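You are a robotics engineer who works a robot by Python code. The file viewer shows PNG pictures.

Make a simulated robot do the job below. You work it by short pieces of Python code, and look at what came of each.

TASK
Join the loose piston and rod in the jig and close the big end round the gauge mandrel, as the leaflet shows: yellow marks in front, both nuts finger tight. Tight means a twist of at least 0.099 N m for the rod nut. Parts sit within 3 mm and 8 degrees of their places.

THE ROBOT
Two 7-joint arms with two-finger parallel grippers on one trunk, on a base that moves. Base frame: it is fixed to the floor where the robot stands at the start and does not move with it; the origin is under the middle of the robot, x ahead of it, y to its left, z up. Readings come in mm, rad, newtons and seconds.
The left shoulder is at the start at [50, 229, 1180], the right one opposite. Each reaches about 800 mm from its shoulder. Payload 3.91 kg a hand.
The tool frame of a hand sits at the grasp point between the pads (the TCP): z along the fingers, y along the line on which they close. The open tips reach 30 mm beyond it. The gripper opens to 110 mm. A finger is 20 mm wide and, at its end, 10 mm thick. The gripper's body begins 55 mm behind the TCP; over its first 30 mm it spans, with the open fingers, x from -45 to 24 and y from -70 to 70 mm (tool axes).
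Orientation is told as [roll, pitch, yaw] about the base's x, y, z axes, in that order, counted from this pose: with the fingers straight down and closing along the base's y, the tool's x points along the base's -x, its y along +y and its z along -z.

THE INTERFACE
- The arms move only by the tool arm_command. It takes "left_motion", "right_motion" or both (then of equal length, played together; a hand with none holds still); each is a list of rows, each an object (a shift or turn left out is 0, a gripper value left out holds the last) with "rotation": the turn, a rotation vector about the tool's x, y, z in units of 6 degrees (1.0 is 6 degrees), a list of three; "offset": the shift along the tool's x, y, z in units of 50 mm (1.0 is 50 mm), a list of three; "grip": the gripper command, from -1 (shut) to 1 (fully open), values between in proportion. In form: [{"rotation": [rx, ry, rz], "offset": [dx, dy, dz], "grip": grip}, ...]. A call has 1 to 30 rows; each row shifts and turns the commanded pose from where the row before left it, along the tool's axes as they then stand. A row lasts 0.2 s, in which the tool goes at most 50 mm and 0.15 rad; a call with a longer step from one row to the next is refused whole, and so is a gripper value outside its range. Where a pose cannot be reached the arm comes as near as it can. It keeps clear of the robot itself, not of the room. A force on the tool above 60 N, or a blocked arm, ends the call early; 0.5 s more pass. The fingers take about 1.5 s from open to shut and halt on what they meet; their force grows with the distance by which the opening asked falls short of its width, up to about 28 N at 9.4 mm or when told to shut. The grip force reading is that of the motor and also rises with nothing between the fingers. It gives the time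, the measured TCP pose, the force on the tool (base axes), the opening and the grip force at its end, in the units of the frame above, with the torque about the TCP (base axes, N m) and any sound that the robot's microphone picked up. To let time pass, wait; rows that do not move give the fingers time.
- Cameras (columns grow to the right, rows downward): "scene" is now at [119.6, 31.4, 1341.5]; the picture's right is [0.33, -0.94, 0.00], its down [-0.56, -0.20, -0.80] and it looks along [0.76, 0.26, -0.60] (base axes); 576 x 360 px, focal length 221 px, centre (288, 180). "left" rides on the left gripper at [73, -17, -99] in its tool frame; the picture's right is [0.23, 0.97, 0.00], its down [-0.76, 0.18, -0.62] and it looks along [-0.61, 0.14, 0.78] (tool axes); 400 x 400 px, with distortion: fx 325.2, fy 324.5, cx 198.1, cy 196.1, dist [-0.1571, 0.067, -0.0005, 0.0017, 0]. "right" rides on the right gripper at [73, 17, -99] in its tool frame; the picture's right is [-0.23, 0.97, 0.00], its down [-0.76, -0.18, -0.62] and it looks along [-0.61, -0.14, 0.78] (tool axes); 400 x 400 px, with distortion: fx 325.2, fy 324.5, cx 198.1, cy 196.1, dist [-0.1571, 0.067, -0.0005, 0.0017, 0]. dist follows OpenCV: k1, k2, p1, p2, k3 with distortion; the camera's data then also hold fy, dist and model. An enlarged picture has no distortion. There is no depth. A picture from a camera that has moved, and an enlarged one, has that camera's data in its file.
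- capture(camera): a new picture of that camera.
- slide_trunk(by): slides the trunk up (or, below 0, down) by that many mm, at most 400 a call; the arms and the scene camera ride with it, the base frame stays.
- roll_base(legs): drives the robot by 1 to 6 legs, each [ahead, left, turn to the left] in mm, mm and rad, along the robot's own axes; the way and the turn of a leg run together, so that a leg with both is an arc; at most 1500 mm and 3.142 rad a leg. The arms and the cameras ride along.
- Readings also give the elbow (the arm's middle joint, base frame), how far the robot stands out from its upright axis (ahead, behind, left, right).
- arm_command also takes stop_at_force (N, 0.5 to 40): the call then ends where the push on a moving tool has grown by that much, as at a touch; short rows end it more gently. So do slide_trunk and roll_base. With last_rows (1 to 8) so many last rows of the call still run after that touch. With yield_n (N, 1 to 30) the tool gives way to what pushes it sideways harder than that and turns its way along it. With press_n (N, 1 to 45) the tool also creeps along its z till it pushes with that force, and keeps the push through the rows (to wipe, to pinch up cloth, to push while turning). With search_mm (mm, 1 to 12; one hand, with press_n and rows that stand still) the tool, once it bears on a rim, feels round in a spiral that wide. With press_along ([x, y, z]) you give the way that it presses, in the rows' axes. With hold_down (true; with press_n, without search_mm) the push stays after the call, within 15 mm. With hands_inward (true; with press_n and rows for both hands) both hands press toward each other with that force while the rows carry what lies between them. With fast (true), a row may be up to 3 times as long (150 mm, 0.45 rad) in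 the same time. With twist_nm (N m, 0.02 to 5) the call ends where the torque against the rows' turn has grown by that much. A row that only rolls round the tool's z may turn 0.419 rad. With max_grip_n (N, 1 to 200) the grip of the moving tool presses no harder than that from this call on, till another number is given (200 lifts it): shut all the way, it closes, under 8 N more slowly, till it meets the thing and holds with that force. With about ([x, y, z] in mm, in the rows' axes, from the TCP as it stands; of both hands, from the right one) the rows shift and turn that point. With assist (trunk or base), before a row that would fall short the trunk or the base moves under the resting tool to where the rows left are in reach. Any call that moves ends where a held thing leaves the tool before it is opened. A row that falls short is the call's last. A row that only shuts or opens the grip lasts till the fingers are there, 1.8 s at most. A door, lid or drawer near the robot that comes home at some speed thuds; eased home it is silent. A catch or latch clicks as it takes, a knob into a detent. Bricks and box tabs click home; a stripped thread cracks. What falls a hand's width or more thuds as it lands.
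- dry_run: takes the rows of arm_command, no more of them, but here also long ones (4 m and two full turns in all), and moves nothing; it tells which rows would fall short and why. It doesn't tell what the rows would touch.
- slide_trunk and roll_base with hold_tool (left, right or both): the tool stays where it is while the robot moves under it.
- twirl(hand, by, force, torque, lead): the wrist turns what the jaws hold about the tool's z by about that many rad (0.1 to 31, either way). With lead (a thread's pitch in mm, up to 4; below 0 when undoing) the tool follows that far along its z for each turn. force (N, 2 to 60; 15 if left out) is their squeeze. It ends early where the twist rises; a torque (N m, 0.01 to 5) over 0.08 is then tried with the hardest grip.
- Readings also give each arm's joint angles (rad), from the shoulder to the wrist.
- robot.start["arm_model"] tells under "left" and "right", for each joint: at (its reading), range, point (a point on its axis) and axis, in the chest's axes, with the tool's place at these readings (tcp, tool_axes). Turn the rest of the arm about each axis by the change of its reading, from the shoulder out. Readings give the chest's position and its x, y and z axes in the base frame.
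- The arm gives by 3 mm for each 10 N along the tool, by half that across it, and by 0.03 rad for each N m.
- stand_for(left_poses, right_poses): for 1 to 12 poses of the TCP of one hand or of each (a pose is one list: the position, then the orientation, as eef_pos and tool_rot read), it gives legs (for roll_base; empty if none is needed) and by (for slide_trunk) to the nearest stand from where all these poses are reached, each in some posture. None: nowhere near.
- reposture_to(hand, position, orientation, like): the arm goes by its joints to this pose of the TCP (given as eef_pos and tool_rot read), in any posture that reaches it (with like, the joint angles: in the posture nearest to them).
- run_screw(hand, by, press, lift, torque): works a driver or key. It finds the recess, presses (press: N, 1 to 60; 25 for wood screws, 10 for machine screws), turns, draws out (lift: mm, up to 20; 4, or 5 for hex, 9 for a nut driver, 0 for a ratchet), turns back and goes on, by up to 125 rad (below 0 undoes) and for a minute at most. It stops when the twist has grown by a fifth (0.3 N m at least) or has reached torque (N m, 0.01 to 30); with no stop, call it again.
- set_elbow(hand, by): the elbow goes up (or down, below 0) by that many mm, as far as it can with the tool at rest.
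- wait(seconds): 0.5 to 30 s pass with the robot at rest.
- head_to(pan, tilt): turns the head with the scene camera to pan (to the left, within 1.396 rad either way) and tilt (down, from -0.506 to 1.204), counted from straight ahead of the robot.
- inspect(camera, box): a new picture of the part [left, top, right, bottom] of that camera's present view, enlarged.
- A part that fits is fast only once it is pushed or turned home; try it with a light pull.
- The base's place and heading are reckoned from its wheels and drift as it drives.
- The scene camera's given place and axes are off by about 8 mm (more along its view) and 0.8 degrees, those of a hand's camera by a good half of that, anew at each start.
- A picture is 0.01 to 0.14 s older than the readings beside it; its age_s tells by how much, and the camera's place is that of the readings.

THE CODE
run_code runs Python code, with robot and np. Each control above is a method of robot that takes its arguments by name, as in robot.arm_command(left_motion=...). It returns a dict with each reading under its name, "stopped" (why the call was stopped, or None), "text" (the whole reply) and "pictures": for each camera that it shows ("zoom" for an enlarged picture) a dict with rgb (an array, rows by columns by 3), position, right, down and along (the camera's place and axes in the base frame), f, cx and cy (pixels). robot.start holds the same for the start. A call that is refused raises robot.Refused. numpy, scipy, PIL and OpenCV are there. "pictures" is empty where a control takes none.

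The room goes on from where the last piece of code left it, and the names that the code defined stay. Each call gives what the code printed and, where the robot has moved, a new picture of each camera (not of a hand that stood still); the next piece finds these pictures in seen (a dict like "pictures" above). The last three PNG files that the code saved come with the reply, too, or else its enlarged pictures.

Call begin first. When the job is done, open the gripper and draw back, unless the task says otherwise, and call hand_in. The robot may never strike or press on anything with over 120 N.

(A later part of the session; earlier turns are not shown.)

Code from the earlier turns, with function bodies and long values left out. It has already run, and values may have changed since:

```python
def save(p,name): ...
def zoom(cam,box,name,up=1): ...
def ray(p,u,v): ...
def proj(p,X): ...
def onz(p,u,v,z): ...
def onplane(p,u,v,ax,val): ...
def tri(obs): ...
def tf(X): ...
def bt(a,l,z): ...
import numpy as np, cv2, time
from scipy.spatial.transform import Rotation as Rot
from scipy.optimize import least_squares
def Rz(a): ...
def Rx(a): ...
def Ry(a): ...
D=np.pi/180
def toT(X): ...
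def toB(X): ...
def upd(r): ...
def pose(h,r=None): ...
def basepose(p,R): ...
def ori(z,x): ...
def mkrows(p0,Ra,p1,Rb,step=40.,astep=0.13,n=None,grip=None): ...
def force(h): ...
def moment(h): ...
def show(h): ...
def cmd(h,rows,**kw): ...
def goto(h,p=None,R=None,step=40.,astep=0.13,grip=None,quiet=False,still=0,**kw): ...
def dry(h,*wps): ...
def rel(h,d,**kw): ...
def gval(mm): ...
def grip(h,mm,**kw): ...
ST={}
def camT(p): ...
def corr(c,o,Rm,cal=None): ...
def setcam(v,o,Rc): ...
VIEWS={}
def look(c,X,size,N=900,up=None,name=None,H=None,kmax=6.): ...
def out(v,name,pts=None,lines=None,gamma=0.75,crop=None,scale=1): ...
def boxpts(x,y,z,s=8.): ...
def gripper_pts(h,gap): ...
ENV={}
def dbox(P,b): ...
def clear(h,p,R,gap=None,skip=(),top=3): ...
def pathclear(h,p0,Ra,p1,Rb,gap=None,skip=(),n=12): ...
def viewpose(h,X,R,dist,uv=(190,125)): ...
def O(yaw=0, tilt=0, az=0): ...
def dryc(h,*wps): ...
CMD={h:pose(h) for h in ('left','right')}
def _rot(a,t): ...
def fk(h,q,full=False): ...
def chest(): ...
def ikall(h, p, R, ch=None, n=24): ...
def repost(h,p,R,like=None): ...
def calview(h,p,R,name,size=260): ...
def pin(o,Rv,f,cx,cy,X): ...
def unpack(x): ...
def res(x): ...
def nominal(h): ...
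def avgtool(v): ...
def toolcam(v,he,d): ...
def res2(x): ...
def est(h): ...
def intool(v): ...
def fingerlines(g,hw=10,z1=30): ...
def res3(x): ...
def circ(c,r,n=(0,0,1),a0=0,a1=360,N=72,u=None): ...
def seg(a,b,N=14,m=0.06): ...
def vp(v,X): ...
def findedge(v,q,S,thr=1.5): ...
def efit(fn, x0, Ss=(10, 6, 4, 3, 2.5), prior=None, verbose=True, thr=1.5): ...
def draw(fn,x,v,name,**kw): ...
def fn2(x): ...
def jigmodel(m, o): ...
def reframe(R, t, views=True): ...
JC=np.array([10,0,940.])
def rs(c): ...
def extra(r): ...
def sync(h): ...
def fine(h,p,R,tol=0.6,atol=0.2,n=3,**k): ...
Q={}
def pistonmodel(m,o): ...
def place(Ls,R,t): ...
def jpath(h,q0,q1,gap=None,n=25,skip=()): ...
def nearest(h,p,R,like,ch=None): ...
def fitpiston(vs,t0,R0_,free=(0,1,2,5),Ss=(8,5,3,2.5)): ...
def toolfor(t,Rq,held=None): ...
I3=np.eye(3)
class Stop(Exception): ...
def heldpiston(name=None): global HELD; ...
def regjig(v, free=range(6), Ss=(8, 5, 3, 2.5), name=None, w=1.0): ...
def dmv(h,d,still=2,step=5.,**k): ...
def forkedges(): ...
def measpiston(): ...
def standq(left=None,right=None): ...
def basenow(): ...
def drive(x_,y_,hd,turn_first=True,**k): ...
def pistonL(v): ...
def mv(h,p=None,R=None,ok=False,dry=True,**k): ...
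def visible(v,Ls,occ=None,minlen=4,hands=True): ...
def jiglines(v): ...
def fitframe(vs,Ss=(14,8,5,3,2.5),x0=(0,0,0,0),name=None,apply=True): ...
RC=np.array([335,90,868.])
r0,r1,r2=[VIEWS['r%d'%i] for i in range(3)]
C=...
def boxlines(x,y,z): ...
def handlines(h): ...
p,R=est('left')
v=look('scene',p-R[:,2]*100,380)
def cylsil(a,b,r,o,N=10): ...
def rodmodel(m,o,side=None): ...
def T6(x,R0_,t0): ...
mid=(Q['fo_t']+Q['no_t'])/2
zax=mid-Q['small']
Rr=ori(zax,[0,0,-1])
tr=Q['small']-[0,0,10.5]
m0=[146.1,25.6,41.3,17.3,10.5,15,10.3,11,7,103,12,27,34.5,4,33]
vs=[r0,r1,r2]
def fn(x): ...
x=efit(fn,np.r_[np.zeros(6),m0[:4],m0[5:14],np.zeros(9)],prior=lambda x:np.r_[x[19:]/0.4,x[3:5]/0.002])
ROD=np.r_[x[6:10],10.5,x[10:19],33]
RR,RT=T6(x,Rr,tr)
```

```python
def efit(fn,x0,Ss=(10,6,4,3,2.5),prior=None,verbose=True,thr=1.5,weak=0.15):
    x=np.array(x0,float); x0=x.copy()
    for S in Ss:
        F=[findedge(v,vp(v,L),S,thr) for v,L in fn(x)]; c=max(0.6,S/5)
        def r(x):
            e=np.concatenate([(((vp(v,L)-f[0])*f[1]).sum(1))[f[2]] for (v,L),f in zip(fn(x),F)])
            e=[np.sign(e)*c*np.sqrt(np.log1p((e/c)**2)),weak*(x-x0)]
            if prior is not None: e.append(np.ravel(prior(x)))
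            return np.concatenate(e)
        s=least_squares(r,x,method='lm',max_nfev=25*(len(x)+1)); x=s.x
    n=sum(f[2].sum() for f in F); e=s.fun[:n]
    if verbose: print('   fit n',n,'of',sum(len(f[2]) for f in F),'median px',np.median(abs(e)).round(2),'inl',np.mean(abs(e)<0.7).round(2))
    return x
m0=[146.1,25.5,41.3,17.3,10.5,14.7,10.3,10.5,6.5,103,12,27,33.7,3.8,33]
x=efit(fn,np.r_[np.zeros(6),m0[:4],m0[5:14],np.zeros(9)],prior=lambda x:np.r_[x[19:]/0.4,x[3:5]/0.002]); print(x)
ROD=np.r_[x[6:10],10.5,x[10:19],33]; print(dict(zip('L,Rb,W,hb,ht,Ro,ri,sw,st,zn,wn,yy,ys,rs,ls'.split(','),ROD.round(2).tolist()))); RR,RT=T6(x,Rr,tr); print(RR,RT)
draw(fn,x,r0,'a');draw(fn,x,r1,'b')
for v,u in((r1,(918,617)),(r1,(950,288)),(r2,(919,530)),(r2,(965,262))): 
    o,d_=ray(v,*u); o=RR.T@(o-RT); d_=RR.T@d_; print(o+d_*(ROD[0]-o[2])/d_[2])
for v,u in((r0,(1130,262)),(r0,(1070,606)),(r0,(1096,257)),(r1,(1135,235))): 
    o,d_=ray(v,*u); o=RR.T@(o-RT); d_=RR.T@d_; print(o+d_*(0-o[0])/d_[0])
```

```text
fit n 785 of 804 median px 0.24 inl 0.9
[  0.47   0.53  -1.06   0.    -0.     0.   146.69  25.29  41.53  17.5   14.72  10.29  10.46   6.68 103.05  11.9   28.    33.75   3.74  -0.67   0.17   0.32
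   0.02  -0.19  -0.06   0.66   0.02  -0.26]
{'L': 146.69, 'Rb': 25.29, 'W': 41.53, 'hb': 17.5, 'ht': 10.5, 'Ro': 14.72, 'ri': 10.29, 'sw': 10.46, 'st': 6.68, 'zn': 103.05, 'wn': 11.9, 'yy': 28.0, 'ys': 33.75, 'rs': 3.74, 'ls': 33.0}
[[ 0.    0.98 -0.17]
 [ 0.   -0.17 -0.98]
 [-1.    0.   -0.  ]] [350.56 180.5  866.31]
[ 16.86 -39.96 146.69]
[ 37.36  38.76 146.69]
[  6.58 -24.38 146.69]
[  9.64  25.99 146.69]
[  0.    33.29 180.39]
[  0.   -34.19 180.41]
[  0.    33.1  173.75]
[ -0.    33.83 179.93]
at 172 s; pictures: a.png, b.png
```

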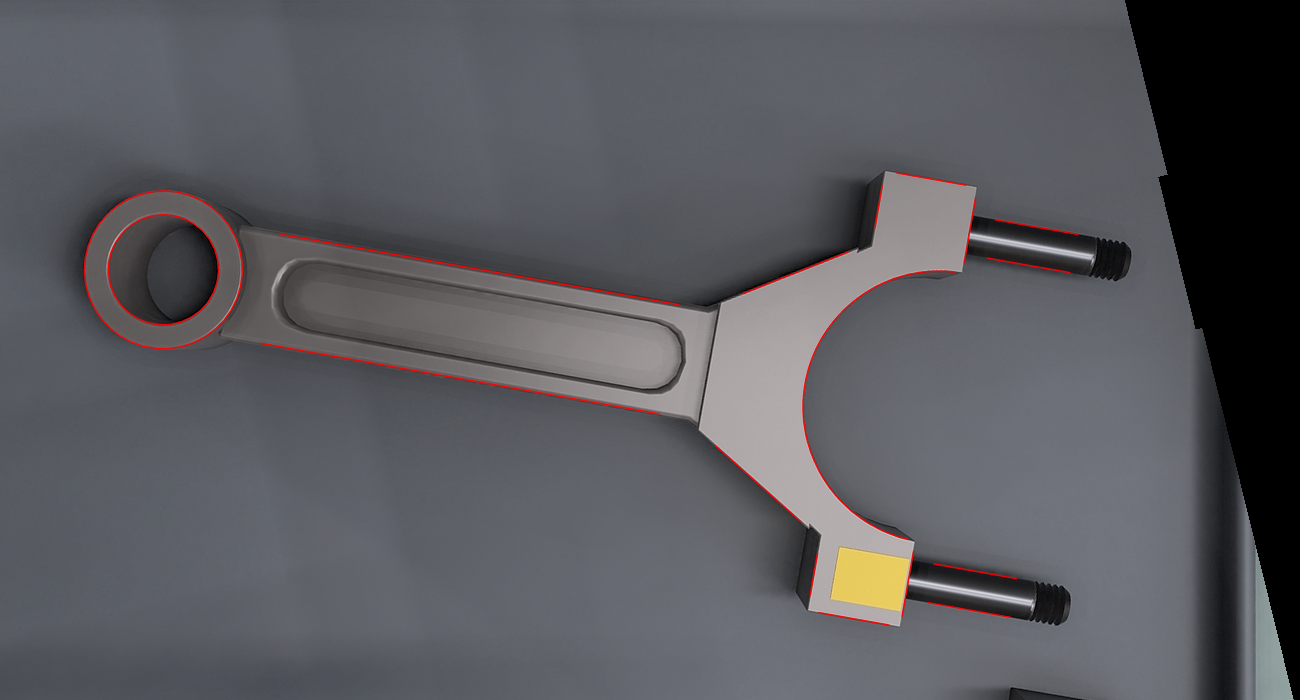

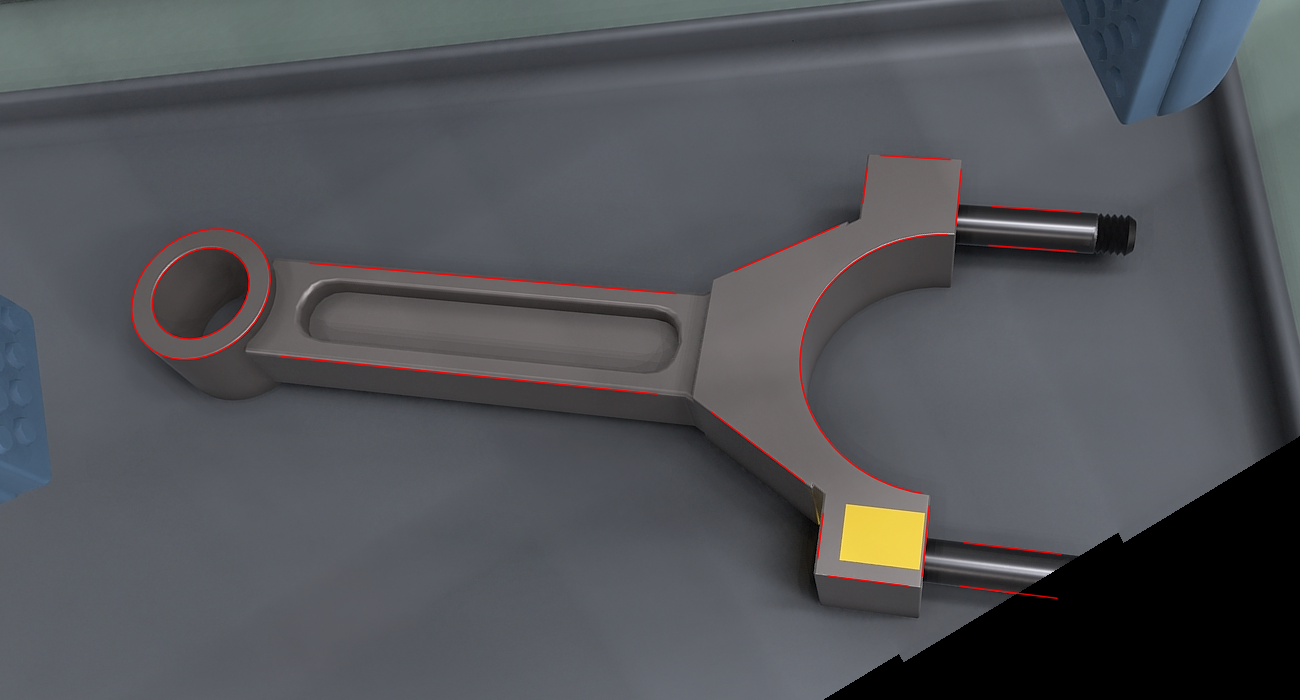

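```python
for v,u,yy in((r1,(918,617),-41.53),(r1,(950,288),25.3),(r1,(818,601),-41.53)): 
    o,d_=ray(v,*u); o=RR.T@(o-RT); d_=RR.T@d_; print(o+d_*(yy-o[1])/d_[1])
for v,u,zz in((r0,(868,183),129.2),(r0,(797,592),129.2)): 
    o,d_=ray(v,*u); o=RR.T@(o-RT); d_=RR.T@d_; print(o+d_*(zz-o[2])/d_[2])
def fitrod(vs,t0,R0_,free=range(6),Ss=(10,6,4,3,2.5),pivot=(0,0,0),occ={},name=None,prior=None,perview=0):
    free=list(free); pv=t0+R0_@np.array(pivot,float); nf=len(free)
    Ls=[visible(v,place(rodmodel(ROD,R0_.T@(v['position']-t0)),R0_,t0),occ) for v in vs]
    def P(x):
        y=np.zeros(6); y[free]=x[:nf]; dR=Rot.from_rotvec(y[3:]/100).as_matrix(); return dR,pv-dR@pv+y[:3]
    def fn(x):
        dR,dt=P(x); return [(v,L@dR.T+dt+(x[nf+3*i:nf+3*i+3] if perview else 0)) for i,(v,LL) in enumerate(zip(vs,Ls)) for L in LL]
    x=efit(fn,np.zeros(nf+(3*len(vs) if perview else 0)),Ss,prior=(lambda x:x[nf:]/perview) if perview else prior); dR,dt=P(x); t,R=dR@t0+dt,dR@R0_
    if name:
        for i,v in enumerate(vs): draw(fn,x,v,name+str(i))
    return t,R
Rg=ori([0,0,-1],RR[:,2]); pg=RT+RR@[0,0,138.0]; pg[2]=RT[2]+21.3; print(pg)
ENV['tray']=([182,-25,850],[422,303,855.5]); ENV['cap']=([182,-3,850],[270,33,888])
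print(clear('left',pg,Rg,100,top=6))
grip('left',102); sync('left')
mv('left',pg+[0,0,45],Rg,check=15); fine('left',pg+[0,0,45],Rg,n=1)
v=look('left',RT+RR@[0,0,130],150,up=[1,0,0.]); t,R=fitrod([v],RT,RR,free=(0,1,2,5),pivot=(0,0,138),name='a'); print(t+R@[0,0,138],t-RT,Rot.from_matrix(R@RR.T).as_rotvec()/D)
```

```text
[ 10.27 -41.53 146.74]
[ 11.12  25.3  146.85]
[  8.14 -41.53 128.92]
[ 11.04  41.11 129.2 ]
[  9.43 -42.01 129.2 ]
[326.53  44.61 887.61]
[(2.1, 'f+', 'tray'), (2.1, 'f-', 'tray'), (7.6, 'f+', 'table'), (7.6, 'f-', 'table'), (9.3, 'f+', 'cap'), (22.7, 'cam', 'leaflet')]
left gap 102.1 gf 0.1 F [-0.2  0.1 -0.4]
left p [328.2  45.6 934.8] err [1.6 0.9 2.2] rerr [ 0.24  0.02 -0.29] F [ 0.6 -0.1 -1. ] M [-0.03 -0.03  0.  ] gap 102.1 q [ 1.68  0.53 -2.08  0.9  -1.21  1.29 -1.  ] elb [ 104.  231. 1200.]
left fine 1 at [325.71  45.03 931.86] err [-0.82  0.42 -0.76] rerr [ 0.03 -0.43  0.23] F [ 0.1 -0.2  0.5] q [ 1.68  0.55 -2.08  0.94 -1.22  1.27 -0.97]
   fit n 189 of 196 median px 0.32 inl 0.79
[327.33  43.72 864.8 ] [ 0.26 -0.8  -1.49] [-0.   -0.    0.23]
at 174 s; pictures: scene, left, a0.png
```

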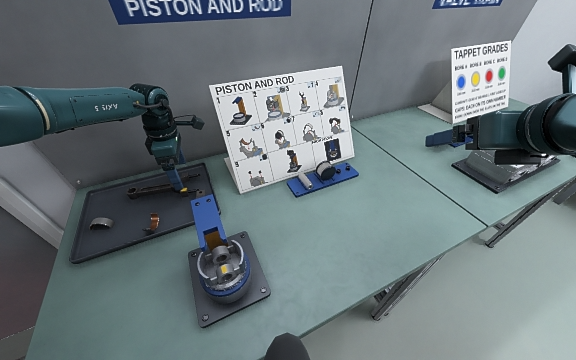

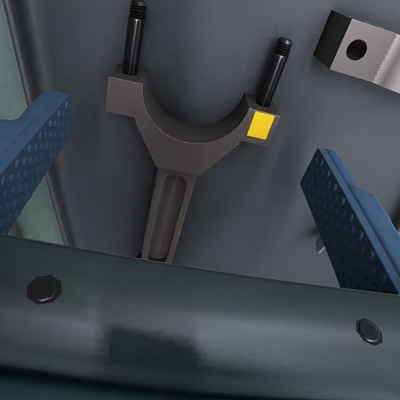

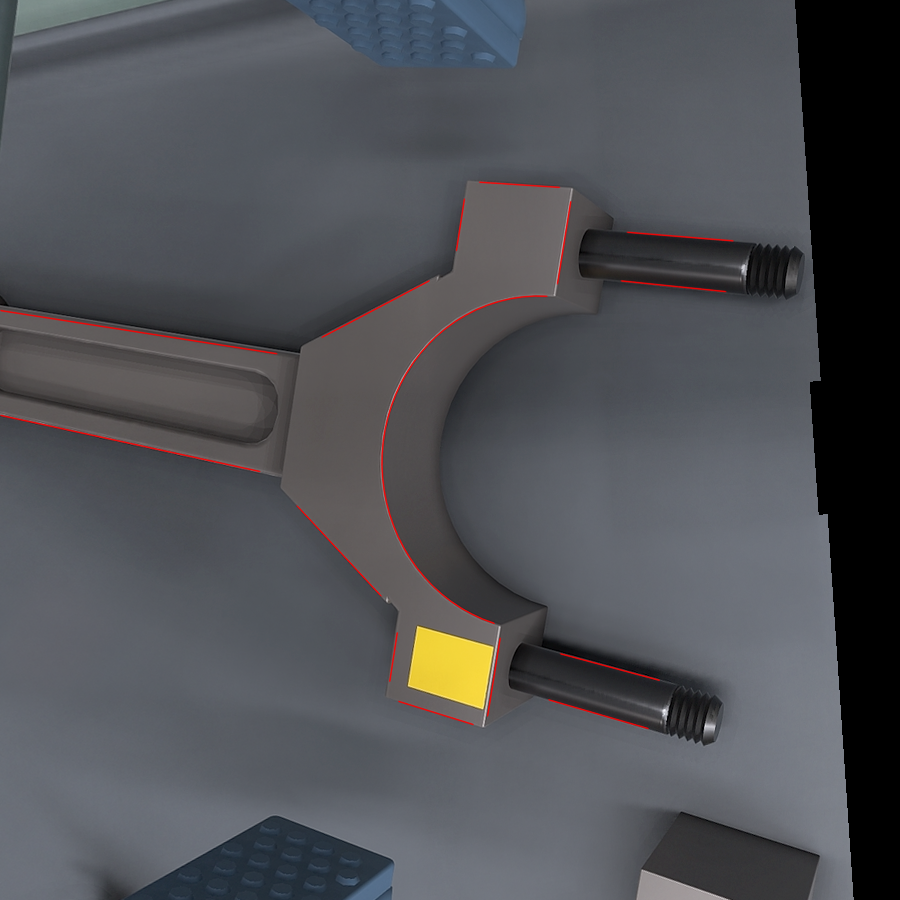

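```python
Rg=Rz(0.15*D)@Rg; pg=np.array([327.1,44.1,887.0])
mv('left',pg+[0,0,8],Rg,step=10); fine('left',pg+[0,0,8],Rg,n=1)
mv('left',pg,Rg,step=3,stop_at_force=5); print(est('left')[0])
grip('left',88); grip('left',0); cmd('left',[{}]*2)
def heldrod(name=None):
    global HR
    p,R=est('left'); t0=p+R@HR[0]; Rq=R@HR[1]
    v=look('left',t0+Rq@[0,0,145],125,N=800,up=R[:,0]); t,Rq=fitrod([v],t0,Rq,pivot=(0,0,138),name=name,Ss=(14,9,6,4,2.5))
    p,R=v['avg']; old=HR; HR=(R.T@(t-p),R.T@Rq); print('   boss centre in hand',HR[0]+HR[1]@[0,0,138],'turn vs before',Rot.from_matrix(HR[1]@old[1].T).as_rotvec()/D,'gap',ST['left_finger_gap']); return v
p,R=est('left'); HR=(R.T@(RT+[0.5,-0.5,-1]-p),R.T@RR); heldrod()
mv('left',CMD['left'][0]+[0,0,12],step=4,still=4); heldrod()
upd(robot.wait(seconds=2)); heldrod('a')
```

```text
left p [326.9  45.2 895.6] err [-0.2  1.1  0.6] rerr [-0.31  0.23 -0.04] F [-0.   0.4 -0.1] M [-0.01 -0.01  0.  ] gap 102.1 q [ 1.6   0.52 -2.07  0.87 -1.22  1.23 -1.  ] elb [ 104.  222. 1181.]
left fine 1 at [326.7   43.37 895.08] err [-0.4  -0.73  0.08] rerr [ 0.2  -0.    0.02] F [ 0.1 -0.4  0. ] q [ 1.6   0.51 -2.07  0.86 -1.22  1.23 -1.  ]
left p [327.2  44.3 887.7] err [0.1 0.2 0.7] rerr [0.18 0.03 0.02] F [ 0.2 -0.1 -0. ] M [-0.01 -0.02 -0.01] gap 102.1 q [ 1.58  0.5  -2.07  0.85 -1.22  1.22 -1.01] elb [ 104.  222. 1174.]
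[327.12  43.43 887.73]
left gap 88.1 gf 0.1 F [ 0.3 -0.4  0.6]
left gap 83.8 gf 27.8 F [-0.6  0.6  0.4]
   fit n 157 of 177 median px 0.36 inl 0.8
   boss centre in hand [ 0.13 -0.19 22.29] turn vs before [ 0.15 -0.34  0.08] gap 83.8
left p [327.5  45.  898.9] err [ 0.4  0.9 -0.1] rerr [-0.12 -0.04  0.02] F [ 0.1  0.2 -4.5] M [-0.25  0.03  0.06] gap 83.8 q [ 1.61  0.52 -2.07  0.87 -1.22  1.23 -1.  ] elb [ 106.  225. 1184.]
   fit n 158 of 177 median px 0.3 inl 0.84
   boss centre in hand [ 0.18 -0.16 22.47] turn vs before [-0.02  1.36 -0.27] gap 83.8
   fit n 157 of 176 median px 0.3 inl 0.87
   boss centre in hand [ 0.16 -0.16 22.51] turn vs before [-0.02  0.19 -0.03] gap 83.8
at 183 s; pictures: scene, left, a0.png
```

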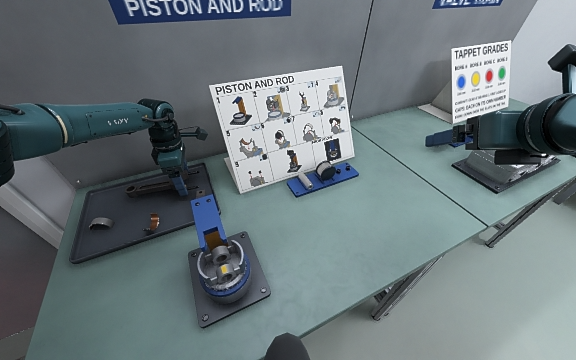

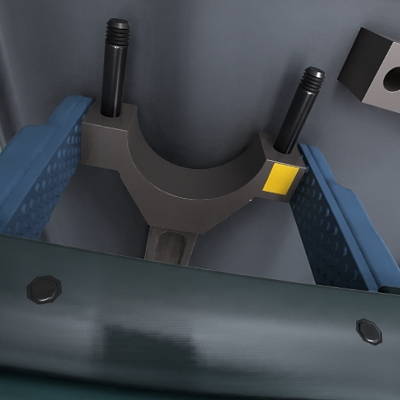

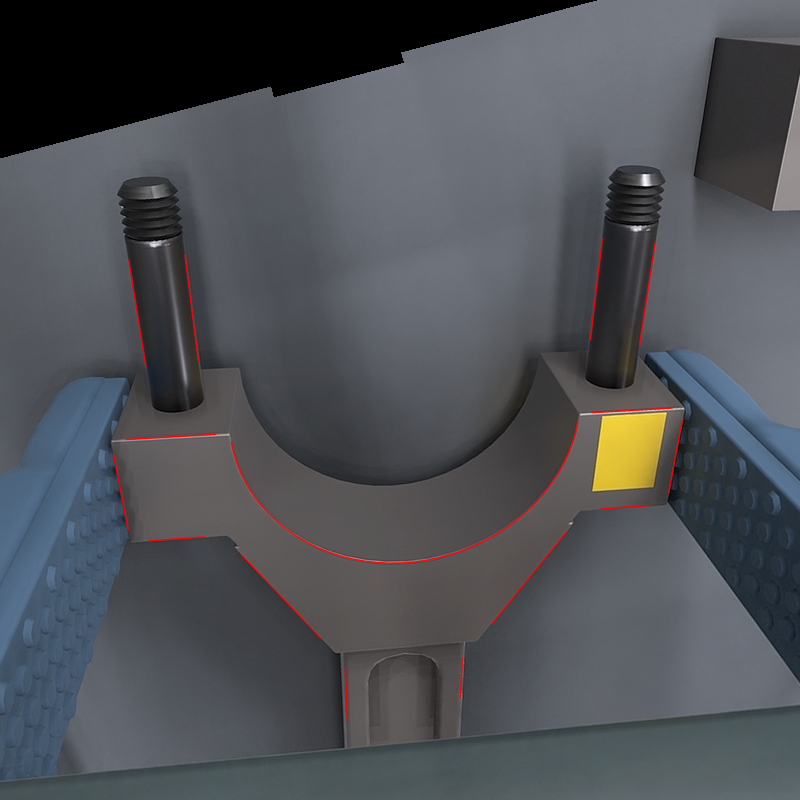

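```python
def rodtool(tilt,az,P):
    # tool pose with the rod raised by tilt and the tool's azimuth az; P is the TCP
    return np.array(P,float),Rz(az*D)@ori([np.sin(tilt*D),0,-np.cos(tilt*D)],[np.cos(tilt*D),0,np.sin(tilt*D)])
WP=[rodtool(8,-100,[322,55,935]),rodtool(30,-97,[300,90,990]),rodtool(60,-85,[240,150,1050]),rodtool(90,-65,[160,170,1060])]
for p,R in WP: print(p,'small end',p+R@HR[0],clear('left',p,R,84,top=2))
q=dryc('left',*WP)
if 'every row' in q['text']:
    p0,Ra=CMD['left']; rows=[]
    for p,R in WP: rows+=mkrows(p0,Ra,p,R,20,0.1); p0,Ra=p,R
    print(len(rows)); r=cmd('left',rows+[{}]*2); sync('left'); show('left'); heldrod('a')
```

```text
[322.  55. 935.] small end [345.11 186.01 891.33] [(25.0, 'f+', 'cap'), (44.8, 'cam', 'leaflet')]
[300.  90. 990.] small end [313.05 196.19 899.67] [(77.6, 'body', 'wall'), (82.5, 'wrist', 'wall')]
[ 240.  150. 1050.] small end [235.87 197.31 918.28] [(140.0, 'f+', 'fork'), (140.3, 'f+', 'post')]
[ 160.  170. 1060.] small end [170.46 147.59 922.18] [(110.5, 'f+', 'fork'), (111.0, 'f+', 'post')]
every row is in reach
19
left p [ 161.2  171.8 1057.2] z [ 0.42 -0.91  0.  ] x [0.   0.01 1.  ] F [-0.3  0.8 -4.2] M [0.06 0.03 0.01] gap 83.8 gf 27.7 q [ 1.8   1.88 -2.17  2.12  0.34  0.48 -2.23] elb [-143.  523. 1148.]
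   fit n 155 of 178 median px 0.38 inl 0.92
   boss centre in hand [ 0.16 -0.18 22.72] turn vs before [-0.05  0.73  0.07] gap 83.8
at 187 s; pictures: scene, left, a0.png
```

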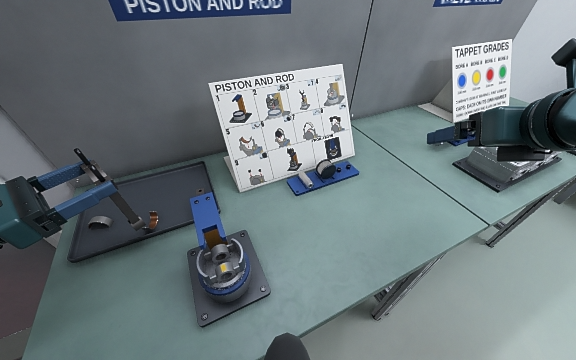

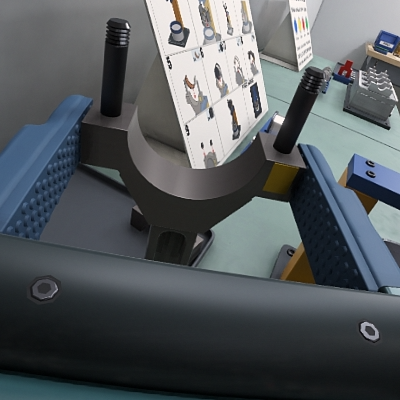

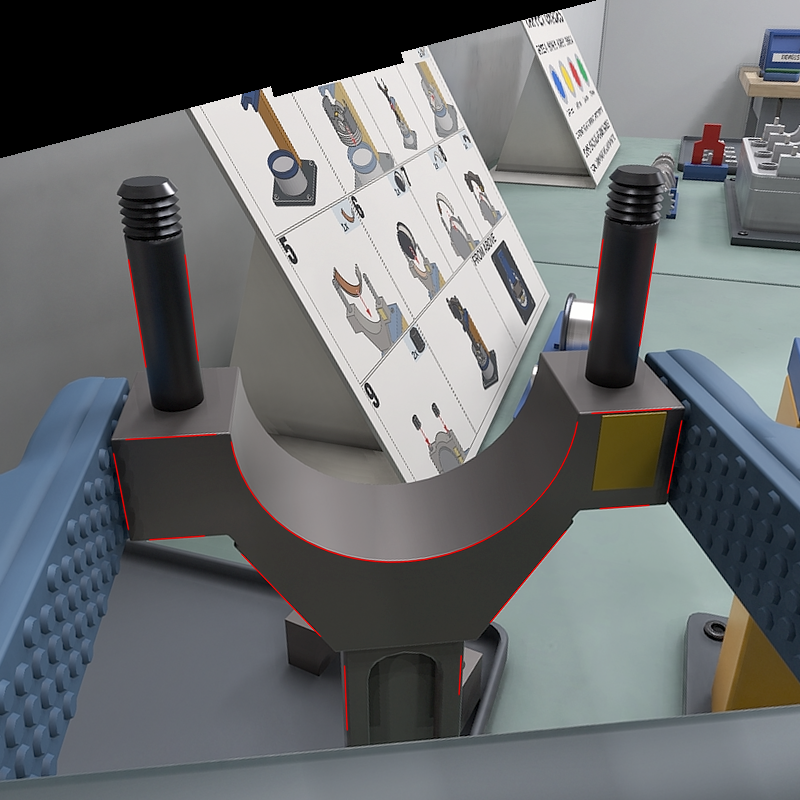

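```python
HOR=ori([1,0,0],[0,0,1])
for bx,by in((-517,-77),(-560,-100),(-560,-40)):
    ch=(np.array([bx,by,1182.]),I3); print(bx,by)
    for nm,h,p,R in(('rod','left',[-22,0,1062],HOR),('rodpre','left',[-70,0,1100],HOR),('pinpick','right',[160,-283,885],O(-180,50,0)),('pinins','right',[-75,0,940],O(-180,50,0)),('push','right',[-70,0,924],HOR)):
        s_=ikall(h,p,R,ch,n=8); print('  ',nm,s_[:2])
```

```text
-517 -77
   rod [(np.float64(0.34), array([ 0.42,  0.31, -0.85,  2.17,  2.44,  1.21,  0.96]), array([-332.51,  232.18,  913.71])), (np.float64(0.34), array([ 0.45,  0.34, -0.89,  2.17, -0.69, -1.24, -2.15]), array([-325.09,  239.64,  919.94]))]
   rodpre [(np.float64(0.15), array([ 0.65,  0.43, -1.09,  2.36,  2.52,  1.55,  1.04]), array([-283.24,  264.04,  958.01])), (np.float64(0.15), array([ 0.26,  0.13, -0.76,  2.36, -0.74, -1.23, -2.49]), array([-372.98,  179.96,  887.26]))]
   pinpick [(np.float64(0.94), array([ 1.25,  0.58, -1.62,  1.28,  0.53, -0.75, -1.93]), array([-211.18, -460.24, 1096.72])), (np.float64(0.79), array([ 0.99,  0.55, -1.17,  1.28,  0.42, -0.86, -2.21]), array([-232.82, -451.02, 1038.35]))]
   pinins [(np.float64(0.39), array([ 1.45, -0.01, -1.86,  1.8 ,  0.56, -1.62, -1.2 ]), array([-160.05, -284.07, 1139.48])), (np.float64(0.3), array([ 1.48, -0.02, -1.89,  1.8 , -2.56,  1.6 ,  1.97]), array([-159.11, -281.1 , 1148.97]))]
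   push [(np.float64(0.38), array([ 0.31, -0.03, -1.2 ,  1.61,  1.92,  1.24,  1.38]), array([-364.8 , -279.6 ,  889.83])), (np.float64(0.32), array([ 0.2 , -0.08, -1.08,  1.62, -1.32, -1.12, -1.8 ]), array([-396.2 , -264.68,  882.36]))]
-560 -100
   rod [(np.float64(0.44), array([ 0.6 ,  0.45, -0.91,  2.07, -0.58, -1.19, -2.02]), array([-339.01,  249.48,  952.35])), (np.float64(0.31), array([ 0.54,  0.41, -0.85,  2.07,  2.55,  1.15,  1.06]), array([-348.67,  238.54,  940.2 ]))]
   rodpre [(np.float64(0.24), array([ 0.53,  0.4 , -0.85,  2.27,  2.58,  1.32,  0.94]), array([-350.31,  236.97,  938.41])), (np.float64(0.24), array([ 0.44,  0.32, -0.75,  2.27, -0.58, -1.26, -2.32]), array([-369.06,  213.32,  918.33]))]
   pinpick [(np.float64(0.73), array([ 1.09,  0.38, -1.22,  1.  ,  0.48, -0.77, -2.27]), array([-245.99, -426.64, 1050.58])), (np.float64(0.26), array([ 1.15,  0.4 , -1.37,  1.  , -2.6 ,  0.74,  0.95]), array([-240.26, -431.1 , 1066.57]))]
   pinins [(np.float64(0.36), array([ 1.35, -0.04, -1.74,  1.6 ,  0.48, -1.55, -1.39]), array([-209.08, -296.14, 1112.19])), (np.float64(0.31), array([ 1.53, -0.09, -1.91,  1.6 , -2.5 ,  1.45,  1.91]), array([-203.44, -283.19, 1161.32]))]
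   push [(np.float64(0.31), array([ 0.49, -0.09, -1.24,  1.43,  2.03,  1.26,  1.47]), array([-360.96, -282.87,  913.36])), (np.float64(0.27), array([ 0.37, -0.13, -1.11,  1.43, -1.23, -1.14, -1.72]), array([-390.66, -269.73,  901.37]))]
-560 -40
   rod [(np.float64(0.55), array([ 0.65,  0.27, -1.  ,  1.96, -0.66, -1.26, -2.04]), array([-318.56,  256.48,  946.86])), (np.float64(0.45), array([ 0.48,  0.15, -0.82,  1.96,  2.41,  1.13,  0.93]), array([-354.29,  220.41,  915.05]))]
   rodpre [(np.float64(0.36), array([ 0.46,  0.12, -0.84,  2.16,  2.42,  1.28,  0.79]), array([-360.24,  211.1 ,  910.75])), (np.float64(0.36), array([ 0.61,  0.23, -0.97,  2.16, -0.66, -1.4 , -2.2 ]), array([-325.92,  244.58,  938.04]))]
   pinpick [(np.float64(0.67), array([ 1.12,  0.51, -1.29,  1.01,  0.61, -0.68, -2.33]), array([-255.38, -402.49, 1064.28])), (np.float64(0.27), array([ 1.04,  0.48, -1.11,  1.01, -2.59,  0.72,  0.71]), array([-261.52, -395.83, 1045.32]))]
   pinins [(np.float64(0.47), array([ 1.39,  0.14, -1.78,  1.79,  0.48, -1.54, -1.35]), array([-205.93, -293.88, 1123.43])), (np.float64(0.34), array([ 0.69,  0.04, -1.09,  1.79, -0.14, -1.66, -2.07]), array([-305.32, -264.96,  948.34]))]
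   push [(np.float64(0.45), array([ 0.35,  0.05, -1.09,  1.62,  1.99,  1.13,  1.39]), array([-395.38, -266.56,  893.27])), (np.float64(0.42), array([ 0.29,  0.02, -1.03,  1.62, -1.2 , -1.07, -1.78]), array([-410.4 , -257.72,  887.96]))]
at 187 s; pictures: none, as the robot has not moved
```

```python
mv('left',*rodtool(90,-60,[65,185,1045]),step=20,astep=0.08,check=40)
drive(-560,-60,0.0,turn_first=False,hold_tool='left')
heldrod()
vs=look('scene',JC,300,N=700); fitframe([vs],Ss=(20,12,8,5,3),name='a')
```

```text
left p [  64.5  185.8 1047. ] err [-0.5  0.8  2. ] rerr [-0.16 -0.01 -0.32] F [-0.3 -0.2 -4.6] M [ 0.14  0.05 -0.03] gap 83.8 q [ 1.69  2.24 -2.22  2.42  0.25  0.43 -2.35] elb [-254.  528. 1142.]
base [-554.33  -59.66   -0.01] None
left p [  65.6  188.  1045.8] z [ 0.5  -0.87 -0.  ] x [-0. -0.  1.] F [ 0.6 -0.3 -3.9] M [ 0.08  0.03 -0.01] gap 83.8 gf 27.9 q [ 1.6   0.89 -2.13  1.19  0.66  0.91 -2.21] elb [-295.  401. 1183.]
right p [ -93.8 -376.3 1120.4] z [ 0.77  0.01 -0.64] x [ 0.64 -0.    0.77] F [ 0.2 -0.1 -0.5] M [ 0.01 -0.02 -0.02] gap 101.7 gf 0.2 q [ 1.61  1.42 -1.4   2.29  1.03 -1.17 -2.19] elb [-445. -591. 1192.]
   fit n 157 of 178 median px 0.4 inl 0.87
   boss centre in hand [ 0.19 -0.17 22.68] turn vs before [-0.1   0.04 -0.03] gap 83.8
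   fit n 346 of 346 median px 0.39 inl 0.91
   jig at [ 0.65 -1.55  0.54] yaw deg -0.23 per view [ 0.   -0.01  0.  ]
at 198 s; pictures: scene, right, left, a.png
```

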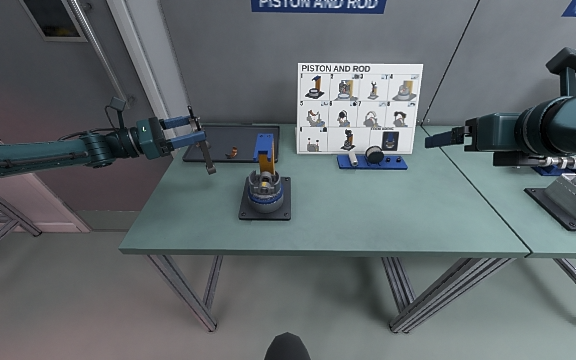

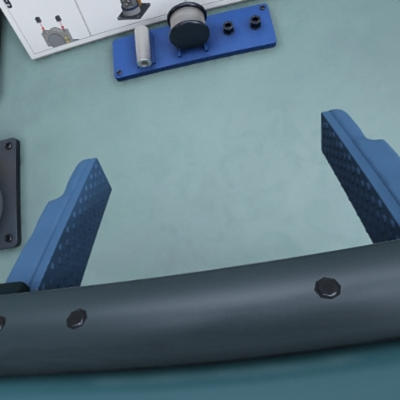

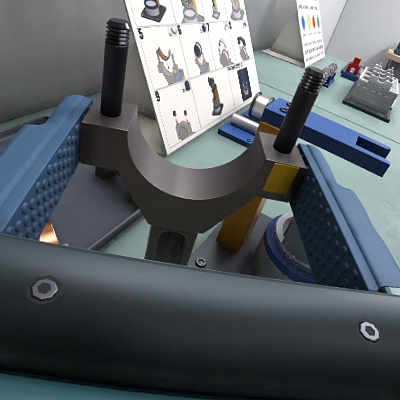

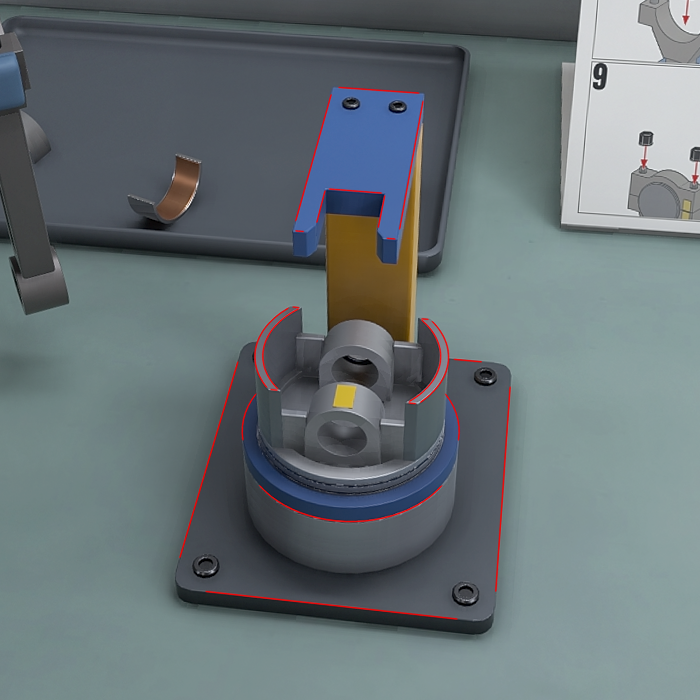

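```python
for h in CMD: sync(h)
def rodpose(t,az=0): return toolfor(t,Rz(az*D),HR)
WP=[rodpose([10,160,930],-35),rodpose([-50,90,965],-10),rodpose([-55,0,970],0),rodpose([0,0,962],0),rodpose([0,0,924],0)]
dryc('left',*WP)
for p,R in WP: print(p,R[:,2],clear('left',p,R,84,top=2))
OC=np.array([-10,0,975.])
for R in (O(-90,85,90),O(-100,80,80),O(-110,80,70)):
    p=viewpose('right',OC,R,300); print(p,clear('right',p,R,110)); dryc('right',(p,R))
```

```text
every row is in reach
[  -8.63  172.92 1068.49] [ 0.82 -0.58 -0.03] [(99.9, 'f+', 'fork'), (126.3, 'f+', 'post')]
[ -72.35   93.83 1103.49] [ 0.98 -0.18 -0.03] [(81.2, 'f+', 'fork'), (130.5, 'body', 'fork')]
[ -77.67   -0.1  1108.49] [ 1.   -0.   -0.03] [(84.9, 'f-', 'fork'), (85.1, 'f+', 'fork')]
[ -22.67   -0.1  1100.49] [ 1.   -0.   -0.03] [(70.4, 'f+', 'fork'), (70.4, 'f-', 'fork')]
[ -22.67   -0.1  1062.49] [ 1.   -0.   -0.03] [(36.6, 'f-', 'fork'), (36.7, 'f+', 'fork')]
[  10.03 -164.62 1044.11] [(108.7, 'body', 'holder'), (114.6, 'wrist', 'holder'), (116.0, 'f+', 'fork')]
right hand would fall short: row 3, 4, 5, 6 (row 3: joint 7 at its end (1 is at the shoulder); short by 19.0 mm and 0.14 rad; another posture of the arm reaches the last pose; with assist the robot looks for a place from which the rows are in reach)
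[ -17.71 -159.05 1058.2 ] [(116.1, 'f-', 'fork'), (123.0, 'f+', 'fork'), (125.1, 'f+', 'post')]
right hand would fall short: row 4, 5, 6 (row 4: joint 7 at its end (1 is at the shoulder); short by 36.0 mm and 0.227 rad; another posture of the arm reaches the last pose; with assist the robot looks for a place from which the rows are in reach)
[ -45.21 -155.3  1058.2 ] [(117.1, 'f-', 'fork'), (129.7, 'f+', 'fork'), (138.0, 'f+', 'post')]
every row is in reach
at 198 s; pictures: scene
```

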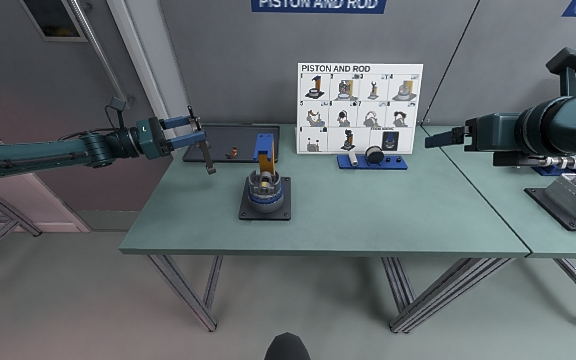

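```python
grip('right',110)
R=O(-110,80,70); p=viewpose('right',OC,R,290)+[35,-10,0]; print(p,clear('right',p,R,110)); mv('right',p,R,check=40)
for p,R in WP[:3]: mv('left',p,R,step=20,astep=0.08,check=40)
heldrod()
def regjig(v,Ss=(8,5,3,2.5),name=None,w=1.,occ=None,verbose=True):
    o0=v['position'].copy(); A0=np.stack([v['right'],v['down'],v['along']],1); Ls=jiglines(v); c=np.array([0,0,950.])
    if occ: Ls=visible(v,Ls,occ,hands=False)
    def fn(x):
        R=Rot.from_rotvec(x[3:]/100).as_matrix(); return [(v,(L-c)@R.T+c+x[:3]) for L in Ls]
    x=efit(fn,np.zeros(6),Ss,prior=lambda x:w*np.r_[x[:3]/1.,x[3:]/0.15],verbose=verbose)
    R=Rot.from_rotvec(x[3:]/100).as_matrix()
    if verbose: print('   jig seen shifted',x[:3],x[3:]/100/D)
    v['position']=R.T@(o0-c-x[:3])+c; A=R.T@A0; v['right'],v['down'],v['along']=A.T
    if name: out(v,name,lines=Ls)
    return x
vr=look('right',[-20,0,1000],330,N=1000,name='a'); vs=look('scene',[-20,0,1000],330,N=1000,name='b')
fitframe([vr]); regjig(vr); regjig(vs)
p,R=est('left'); t0,Rq=p+R@HR[0],R@HR[1]; print('by readings',t0,Rot.from_matrix(Rq).as_rotvec()/D)
for v,n in((vr,'a'),(vs,'b')): out(v,n,lines=jiglines(v)+place(rodmodel(ROD,v['position']-t0),Rq,t0))
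```

```text
right gap 109.6 gf 0.0 F [-0.  -0.1 -0.1]
[  -8.6  -157.27 1052.46] [(99.9, 'f-', 'fork'), (123.0, 'f-', 'piston'), (130.7, 'f+', 'fork')]
right p [ -10.2 -156.9 1052.5] err [-1.6  0.4  0. ] rerr [-0.01  0.01  0.26] F [0.  0.2 0.1] M [-0.01  0.   -0.03] gap 109.6 q [ 1.78  0.79 -2.22  1.62  0.66  0.55 -2.26] elb [-283. -498. 1227.]
left p [ -10.2  173.  1068.1] err [-1.5  0.1 -0.4] rerr [-0.18 -0.   -0.3 ] F [-0.3  0.2 -4.1] M [ 0.09  0.08 -0.03] gap 83.8 q [ 0.51  1.11 -0.65  1.95  1.05 -0.09 -3.02] elb [-417.  444. 1058.]
left p [ -73.2   94.6 1104.3] err [-0.9  0.7  0.8] rerr [ 0.06 -0.06 -0.25] F [-0.1  0.1 -4.5] M [ 0.01  0.06 -0.01] gap 83.8 q [ 0.26  0.44 -0.41  2.4  -0.14 -1.01 -2.56] elb [-415.  296.  913.]
left p [ -76.7   -1.1 1109. ] err [ 1.  -1.   0.5] rerr [0.18 0.11 0.06] F [-0.1 -0.1 -4.8] M [-0.01  0.09 -0.02] gap 83.8 q [ 0.35  0.03 -0.71  2.24 -0.69 -1.24 -2.55] elb [-386.  166.  891.]
   fit n 156 of 178 median px 0.22 inl 0.83
   boss centre in hand [ 0.14 -0.17 22.97] turn vs before [-0.1   0.05 -0.04] gap 83.8
   fit n 321 of 321 median px 0.33 inl 0.81
   jig at [ 0.6  -0.16  0.46] yaw deg -0.166 per view [ 0. -0.  0.]
   fit n 321 of 321 median px 0.3 inl 0.86
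   jig seen shifted [-0.01 -0.04  0.5 ] [ 0.1  -0.03 -0.  ]
   fit n 61 of 94 median px 0.36 inl 0.75
   jig seen shifted [-0.11 -0.05  0.6 ] [-0.03  0.02  0.02]
by readings [-56.02  -0.43 971.2 ] [0.12 0.02 0.07]
at 209 s; pictures: scene, right, left, a.png, b.png
```

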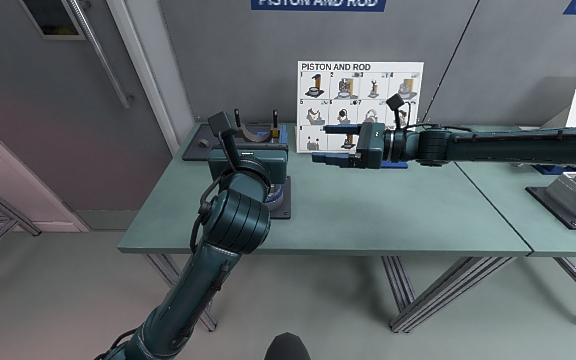

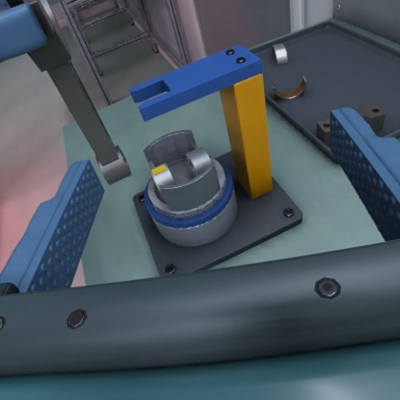

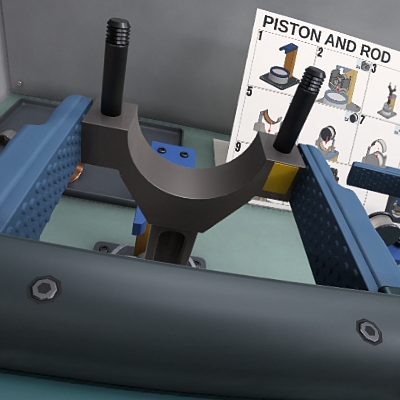

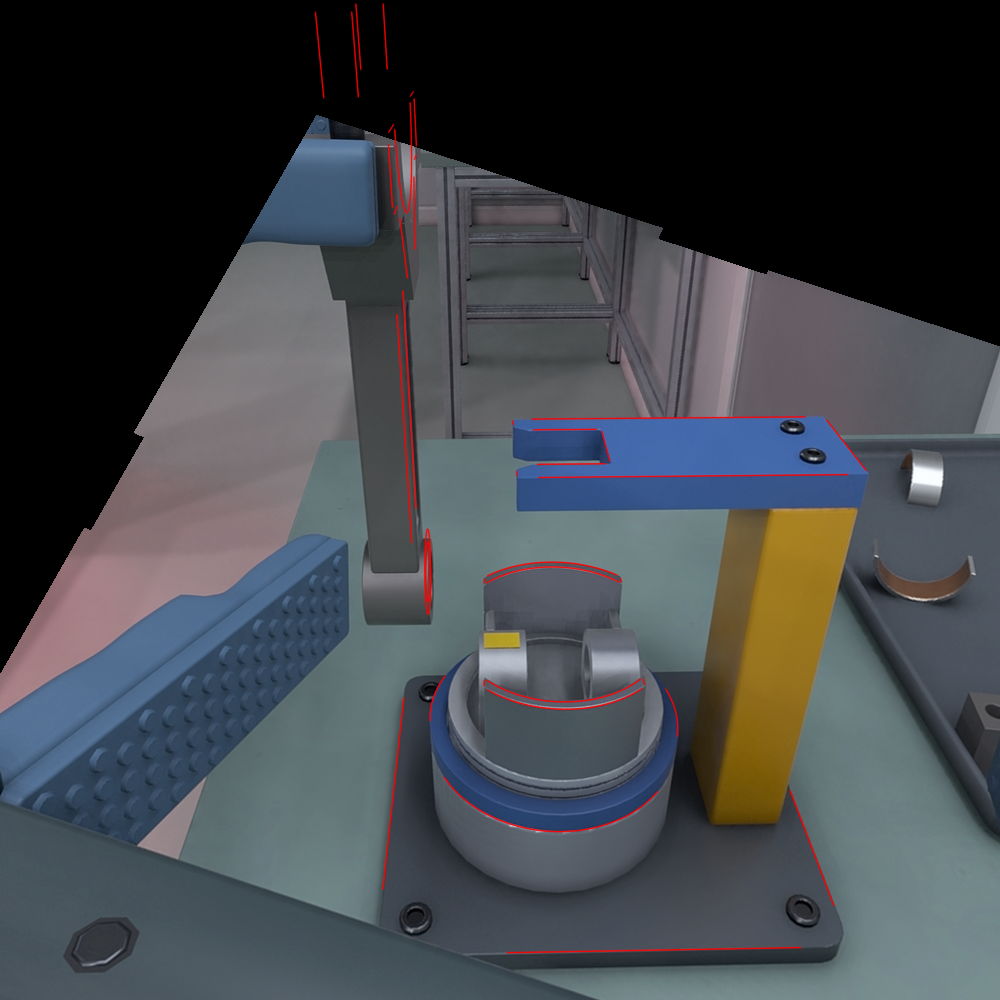

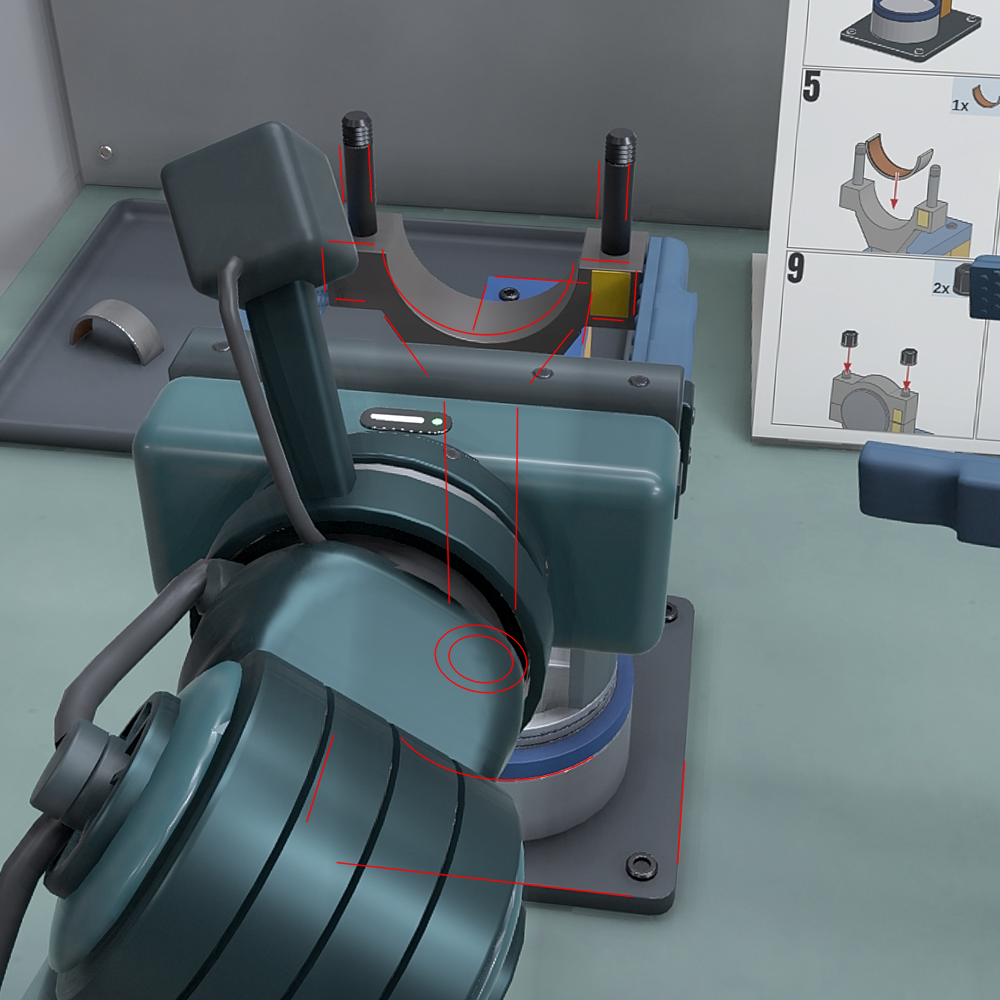

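```python
def rodocc(t):
    t=np.array(t,float); B=lambda a,b:(t+a,t+b)
    return {'r1':B([-7,-11,10],[7,11,104]),'r2':B([-11,-20,103],[11,20,114]),'r3':B([-11,-28,114],[11,28,124]),'r4':B([-11,14,122],[11,42,147]),'r5':B([-11,-42,122],[11,-14,147]),'r6':B([-11,-13,-13],[11,13,13]),
            's1':('cyl',t[0],t[1]+33.75,4.2,t[2]+146,t[2]+181),'s2':('cyl',t[0],t[1]-33.75,4.2,t[2]+146,t[2]+181)}
def rodside(m,o):
    L,Rb,W,hb,ht,Ro,ri,sw,st,zn,wn,yy,ys,rs,ls=m; s=1 if o[1]>0 else -1; E=[]
    az=np.degrees(np.arctan2(o[2],o[1]))
    for f in(1,-1):
        E+=[seg([f*st,s*sw,16],[f*st,s*sw,zn-2],24),seg([f*ht,s*wn,zn],[f*ht,s*yy,L-hb],8,.15),circ([f*ht,0,0],Ro,n=(1,0,0),a0=az-80 if s>0 else az-20,a1=az+20 if s>0 else az+80,N=16)]
    E.append(cylsil([-ht,0,0],[ht,0,0],Ro,o,10)[0 if s<0 else 1]); return E
def measrod(name=None):
    p,R=est('left'); t0,Rq=p+R@HR[0],R@HR[1]
    vl=look('left',[20,0,1019],130,N=700,kmax=3); p,R=vl['avg']
    Ls=visible(vl,jiglines(vl),rodocc(t0),hands=False)
    x=efit(lambda x:[(vl,L-x) for L in Ls],np.zeros(3),(14,8,5,3),prior=lambda x:x/0.7); tl=t0+x
    if name: out(vl,name+'l',lines=[L-x for L in Ls])
    vr=look('right',[0,0,975],200,N=900); regjig(vr,occ=rodocc(t0),verbose=False)
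    Lr=visible(vr,place(rodside(ROD,vr['position']-tl),Rq,tl))
    def f(x):
        dR=Ry(x[2]/100); return [(vr,(L-tl)@dR.T+tl+[x[0],0,x[1]]) for L in Lr]
    y=efit(f,np.zeros(3),(10,6,4,2.5),prior=lambda x:[x[1]/1.])
    if name: draw(f,y,vr,name+'r')
    t=tl+[y[0],0,y[1]]; print('ROD readings',t0,'left cam',tl,'with right cam',t,'rot deg',Rot.from_matrix(Ry(y[2]/100)@Rq).as_rotvec()/D,'F',force('left')); return t,Ry(y[2]/100)@Rq
t,Rq=measrod('a')
```

```text
Traceback (most recent call last):
  File "code64", line 24, in <module>
    t,Rq=measrod('a')
         ~~~~~~~^^^^^
  File "code64", line 14, in measrod
    Ls=visible(vl,jiglines(vl),rodocc(t0),hands=False)
  File "code51", line 20, in visible
    for b in occ.values(): hid|=dbox(P,b)<-0.2
                                ~~~~^^^^^
ValueError: The truth value of an array with more than one element is ambiguous. Use a.any() or a.all()
at 209 s; pictures: 1068_zoom.png, 1069_zoom.png, 1070_zoom.png
```

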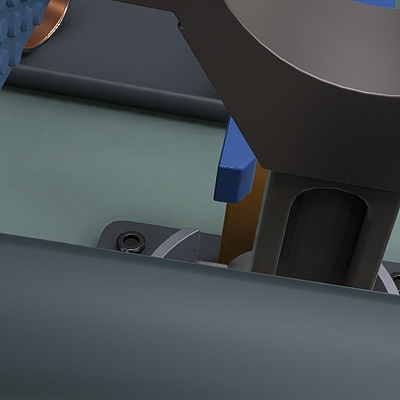

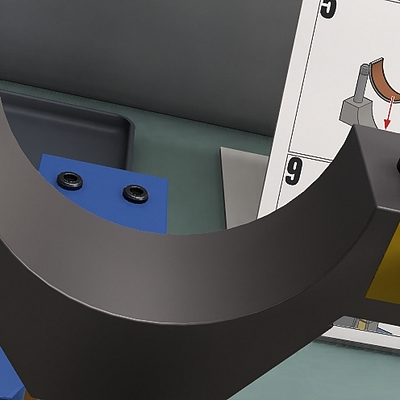

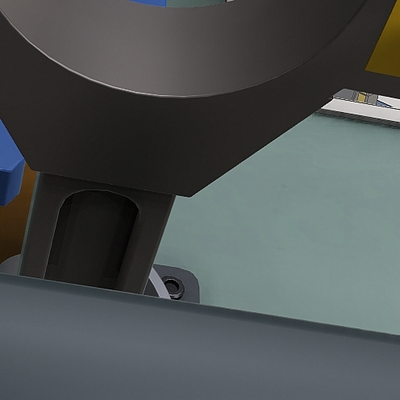

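```python
def dbox(P,b):
    if isinstance(b[0],str):
        _,cx,cy,r,z0,z1=b; q=np.stack([np.hypot(P[:,0]-cx,P[:,1]-cy)-r,np.maximum(z0-P[:,2],P[:,2]-z1)],1)
    else:
        lo,hi=np.array(b[0],float),np.array(b[1],float); q=np.maximum(lo-P,P-hi)
    return np.linalg.norm(np.maximum(q,0),axis=1)+np.minimum(q.max(1),0)
t,Rq=measrod('a')
```

```text
fit n 40 of 56 median px 0.29 inl 0.92
   fit n 66 of 104 median px 0.65 inl 0.53
ROD readings [-56.02  -0.43 971.2 ] left cam [-56.09  -1.86 969.39] with right cam [-55.47  -1.86 967.93] rot deg [ 0.12 -0.63  0.07] F [ 0.39  0.31 -4.7 ]
at 209 s; pictures: al.png, ar.png
```

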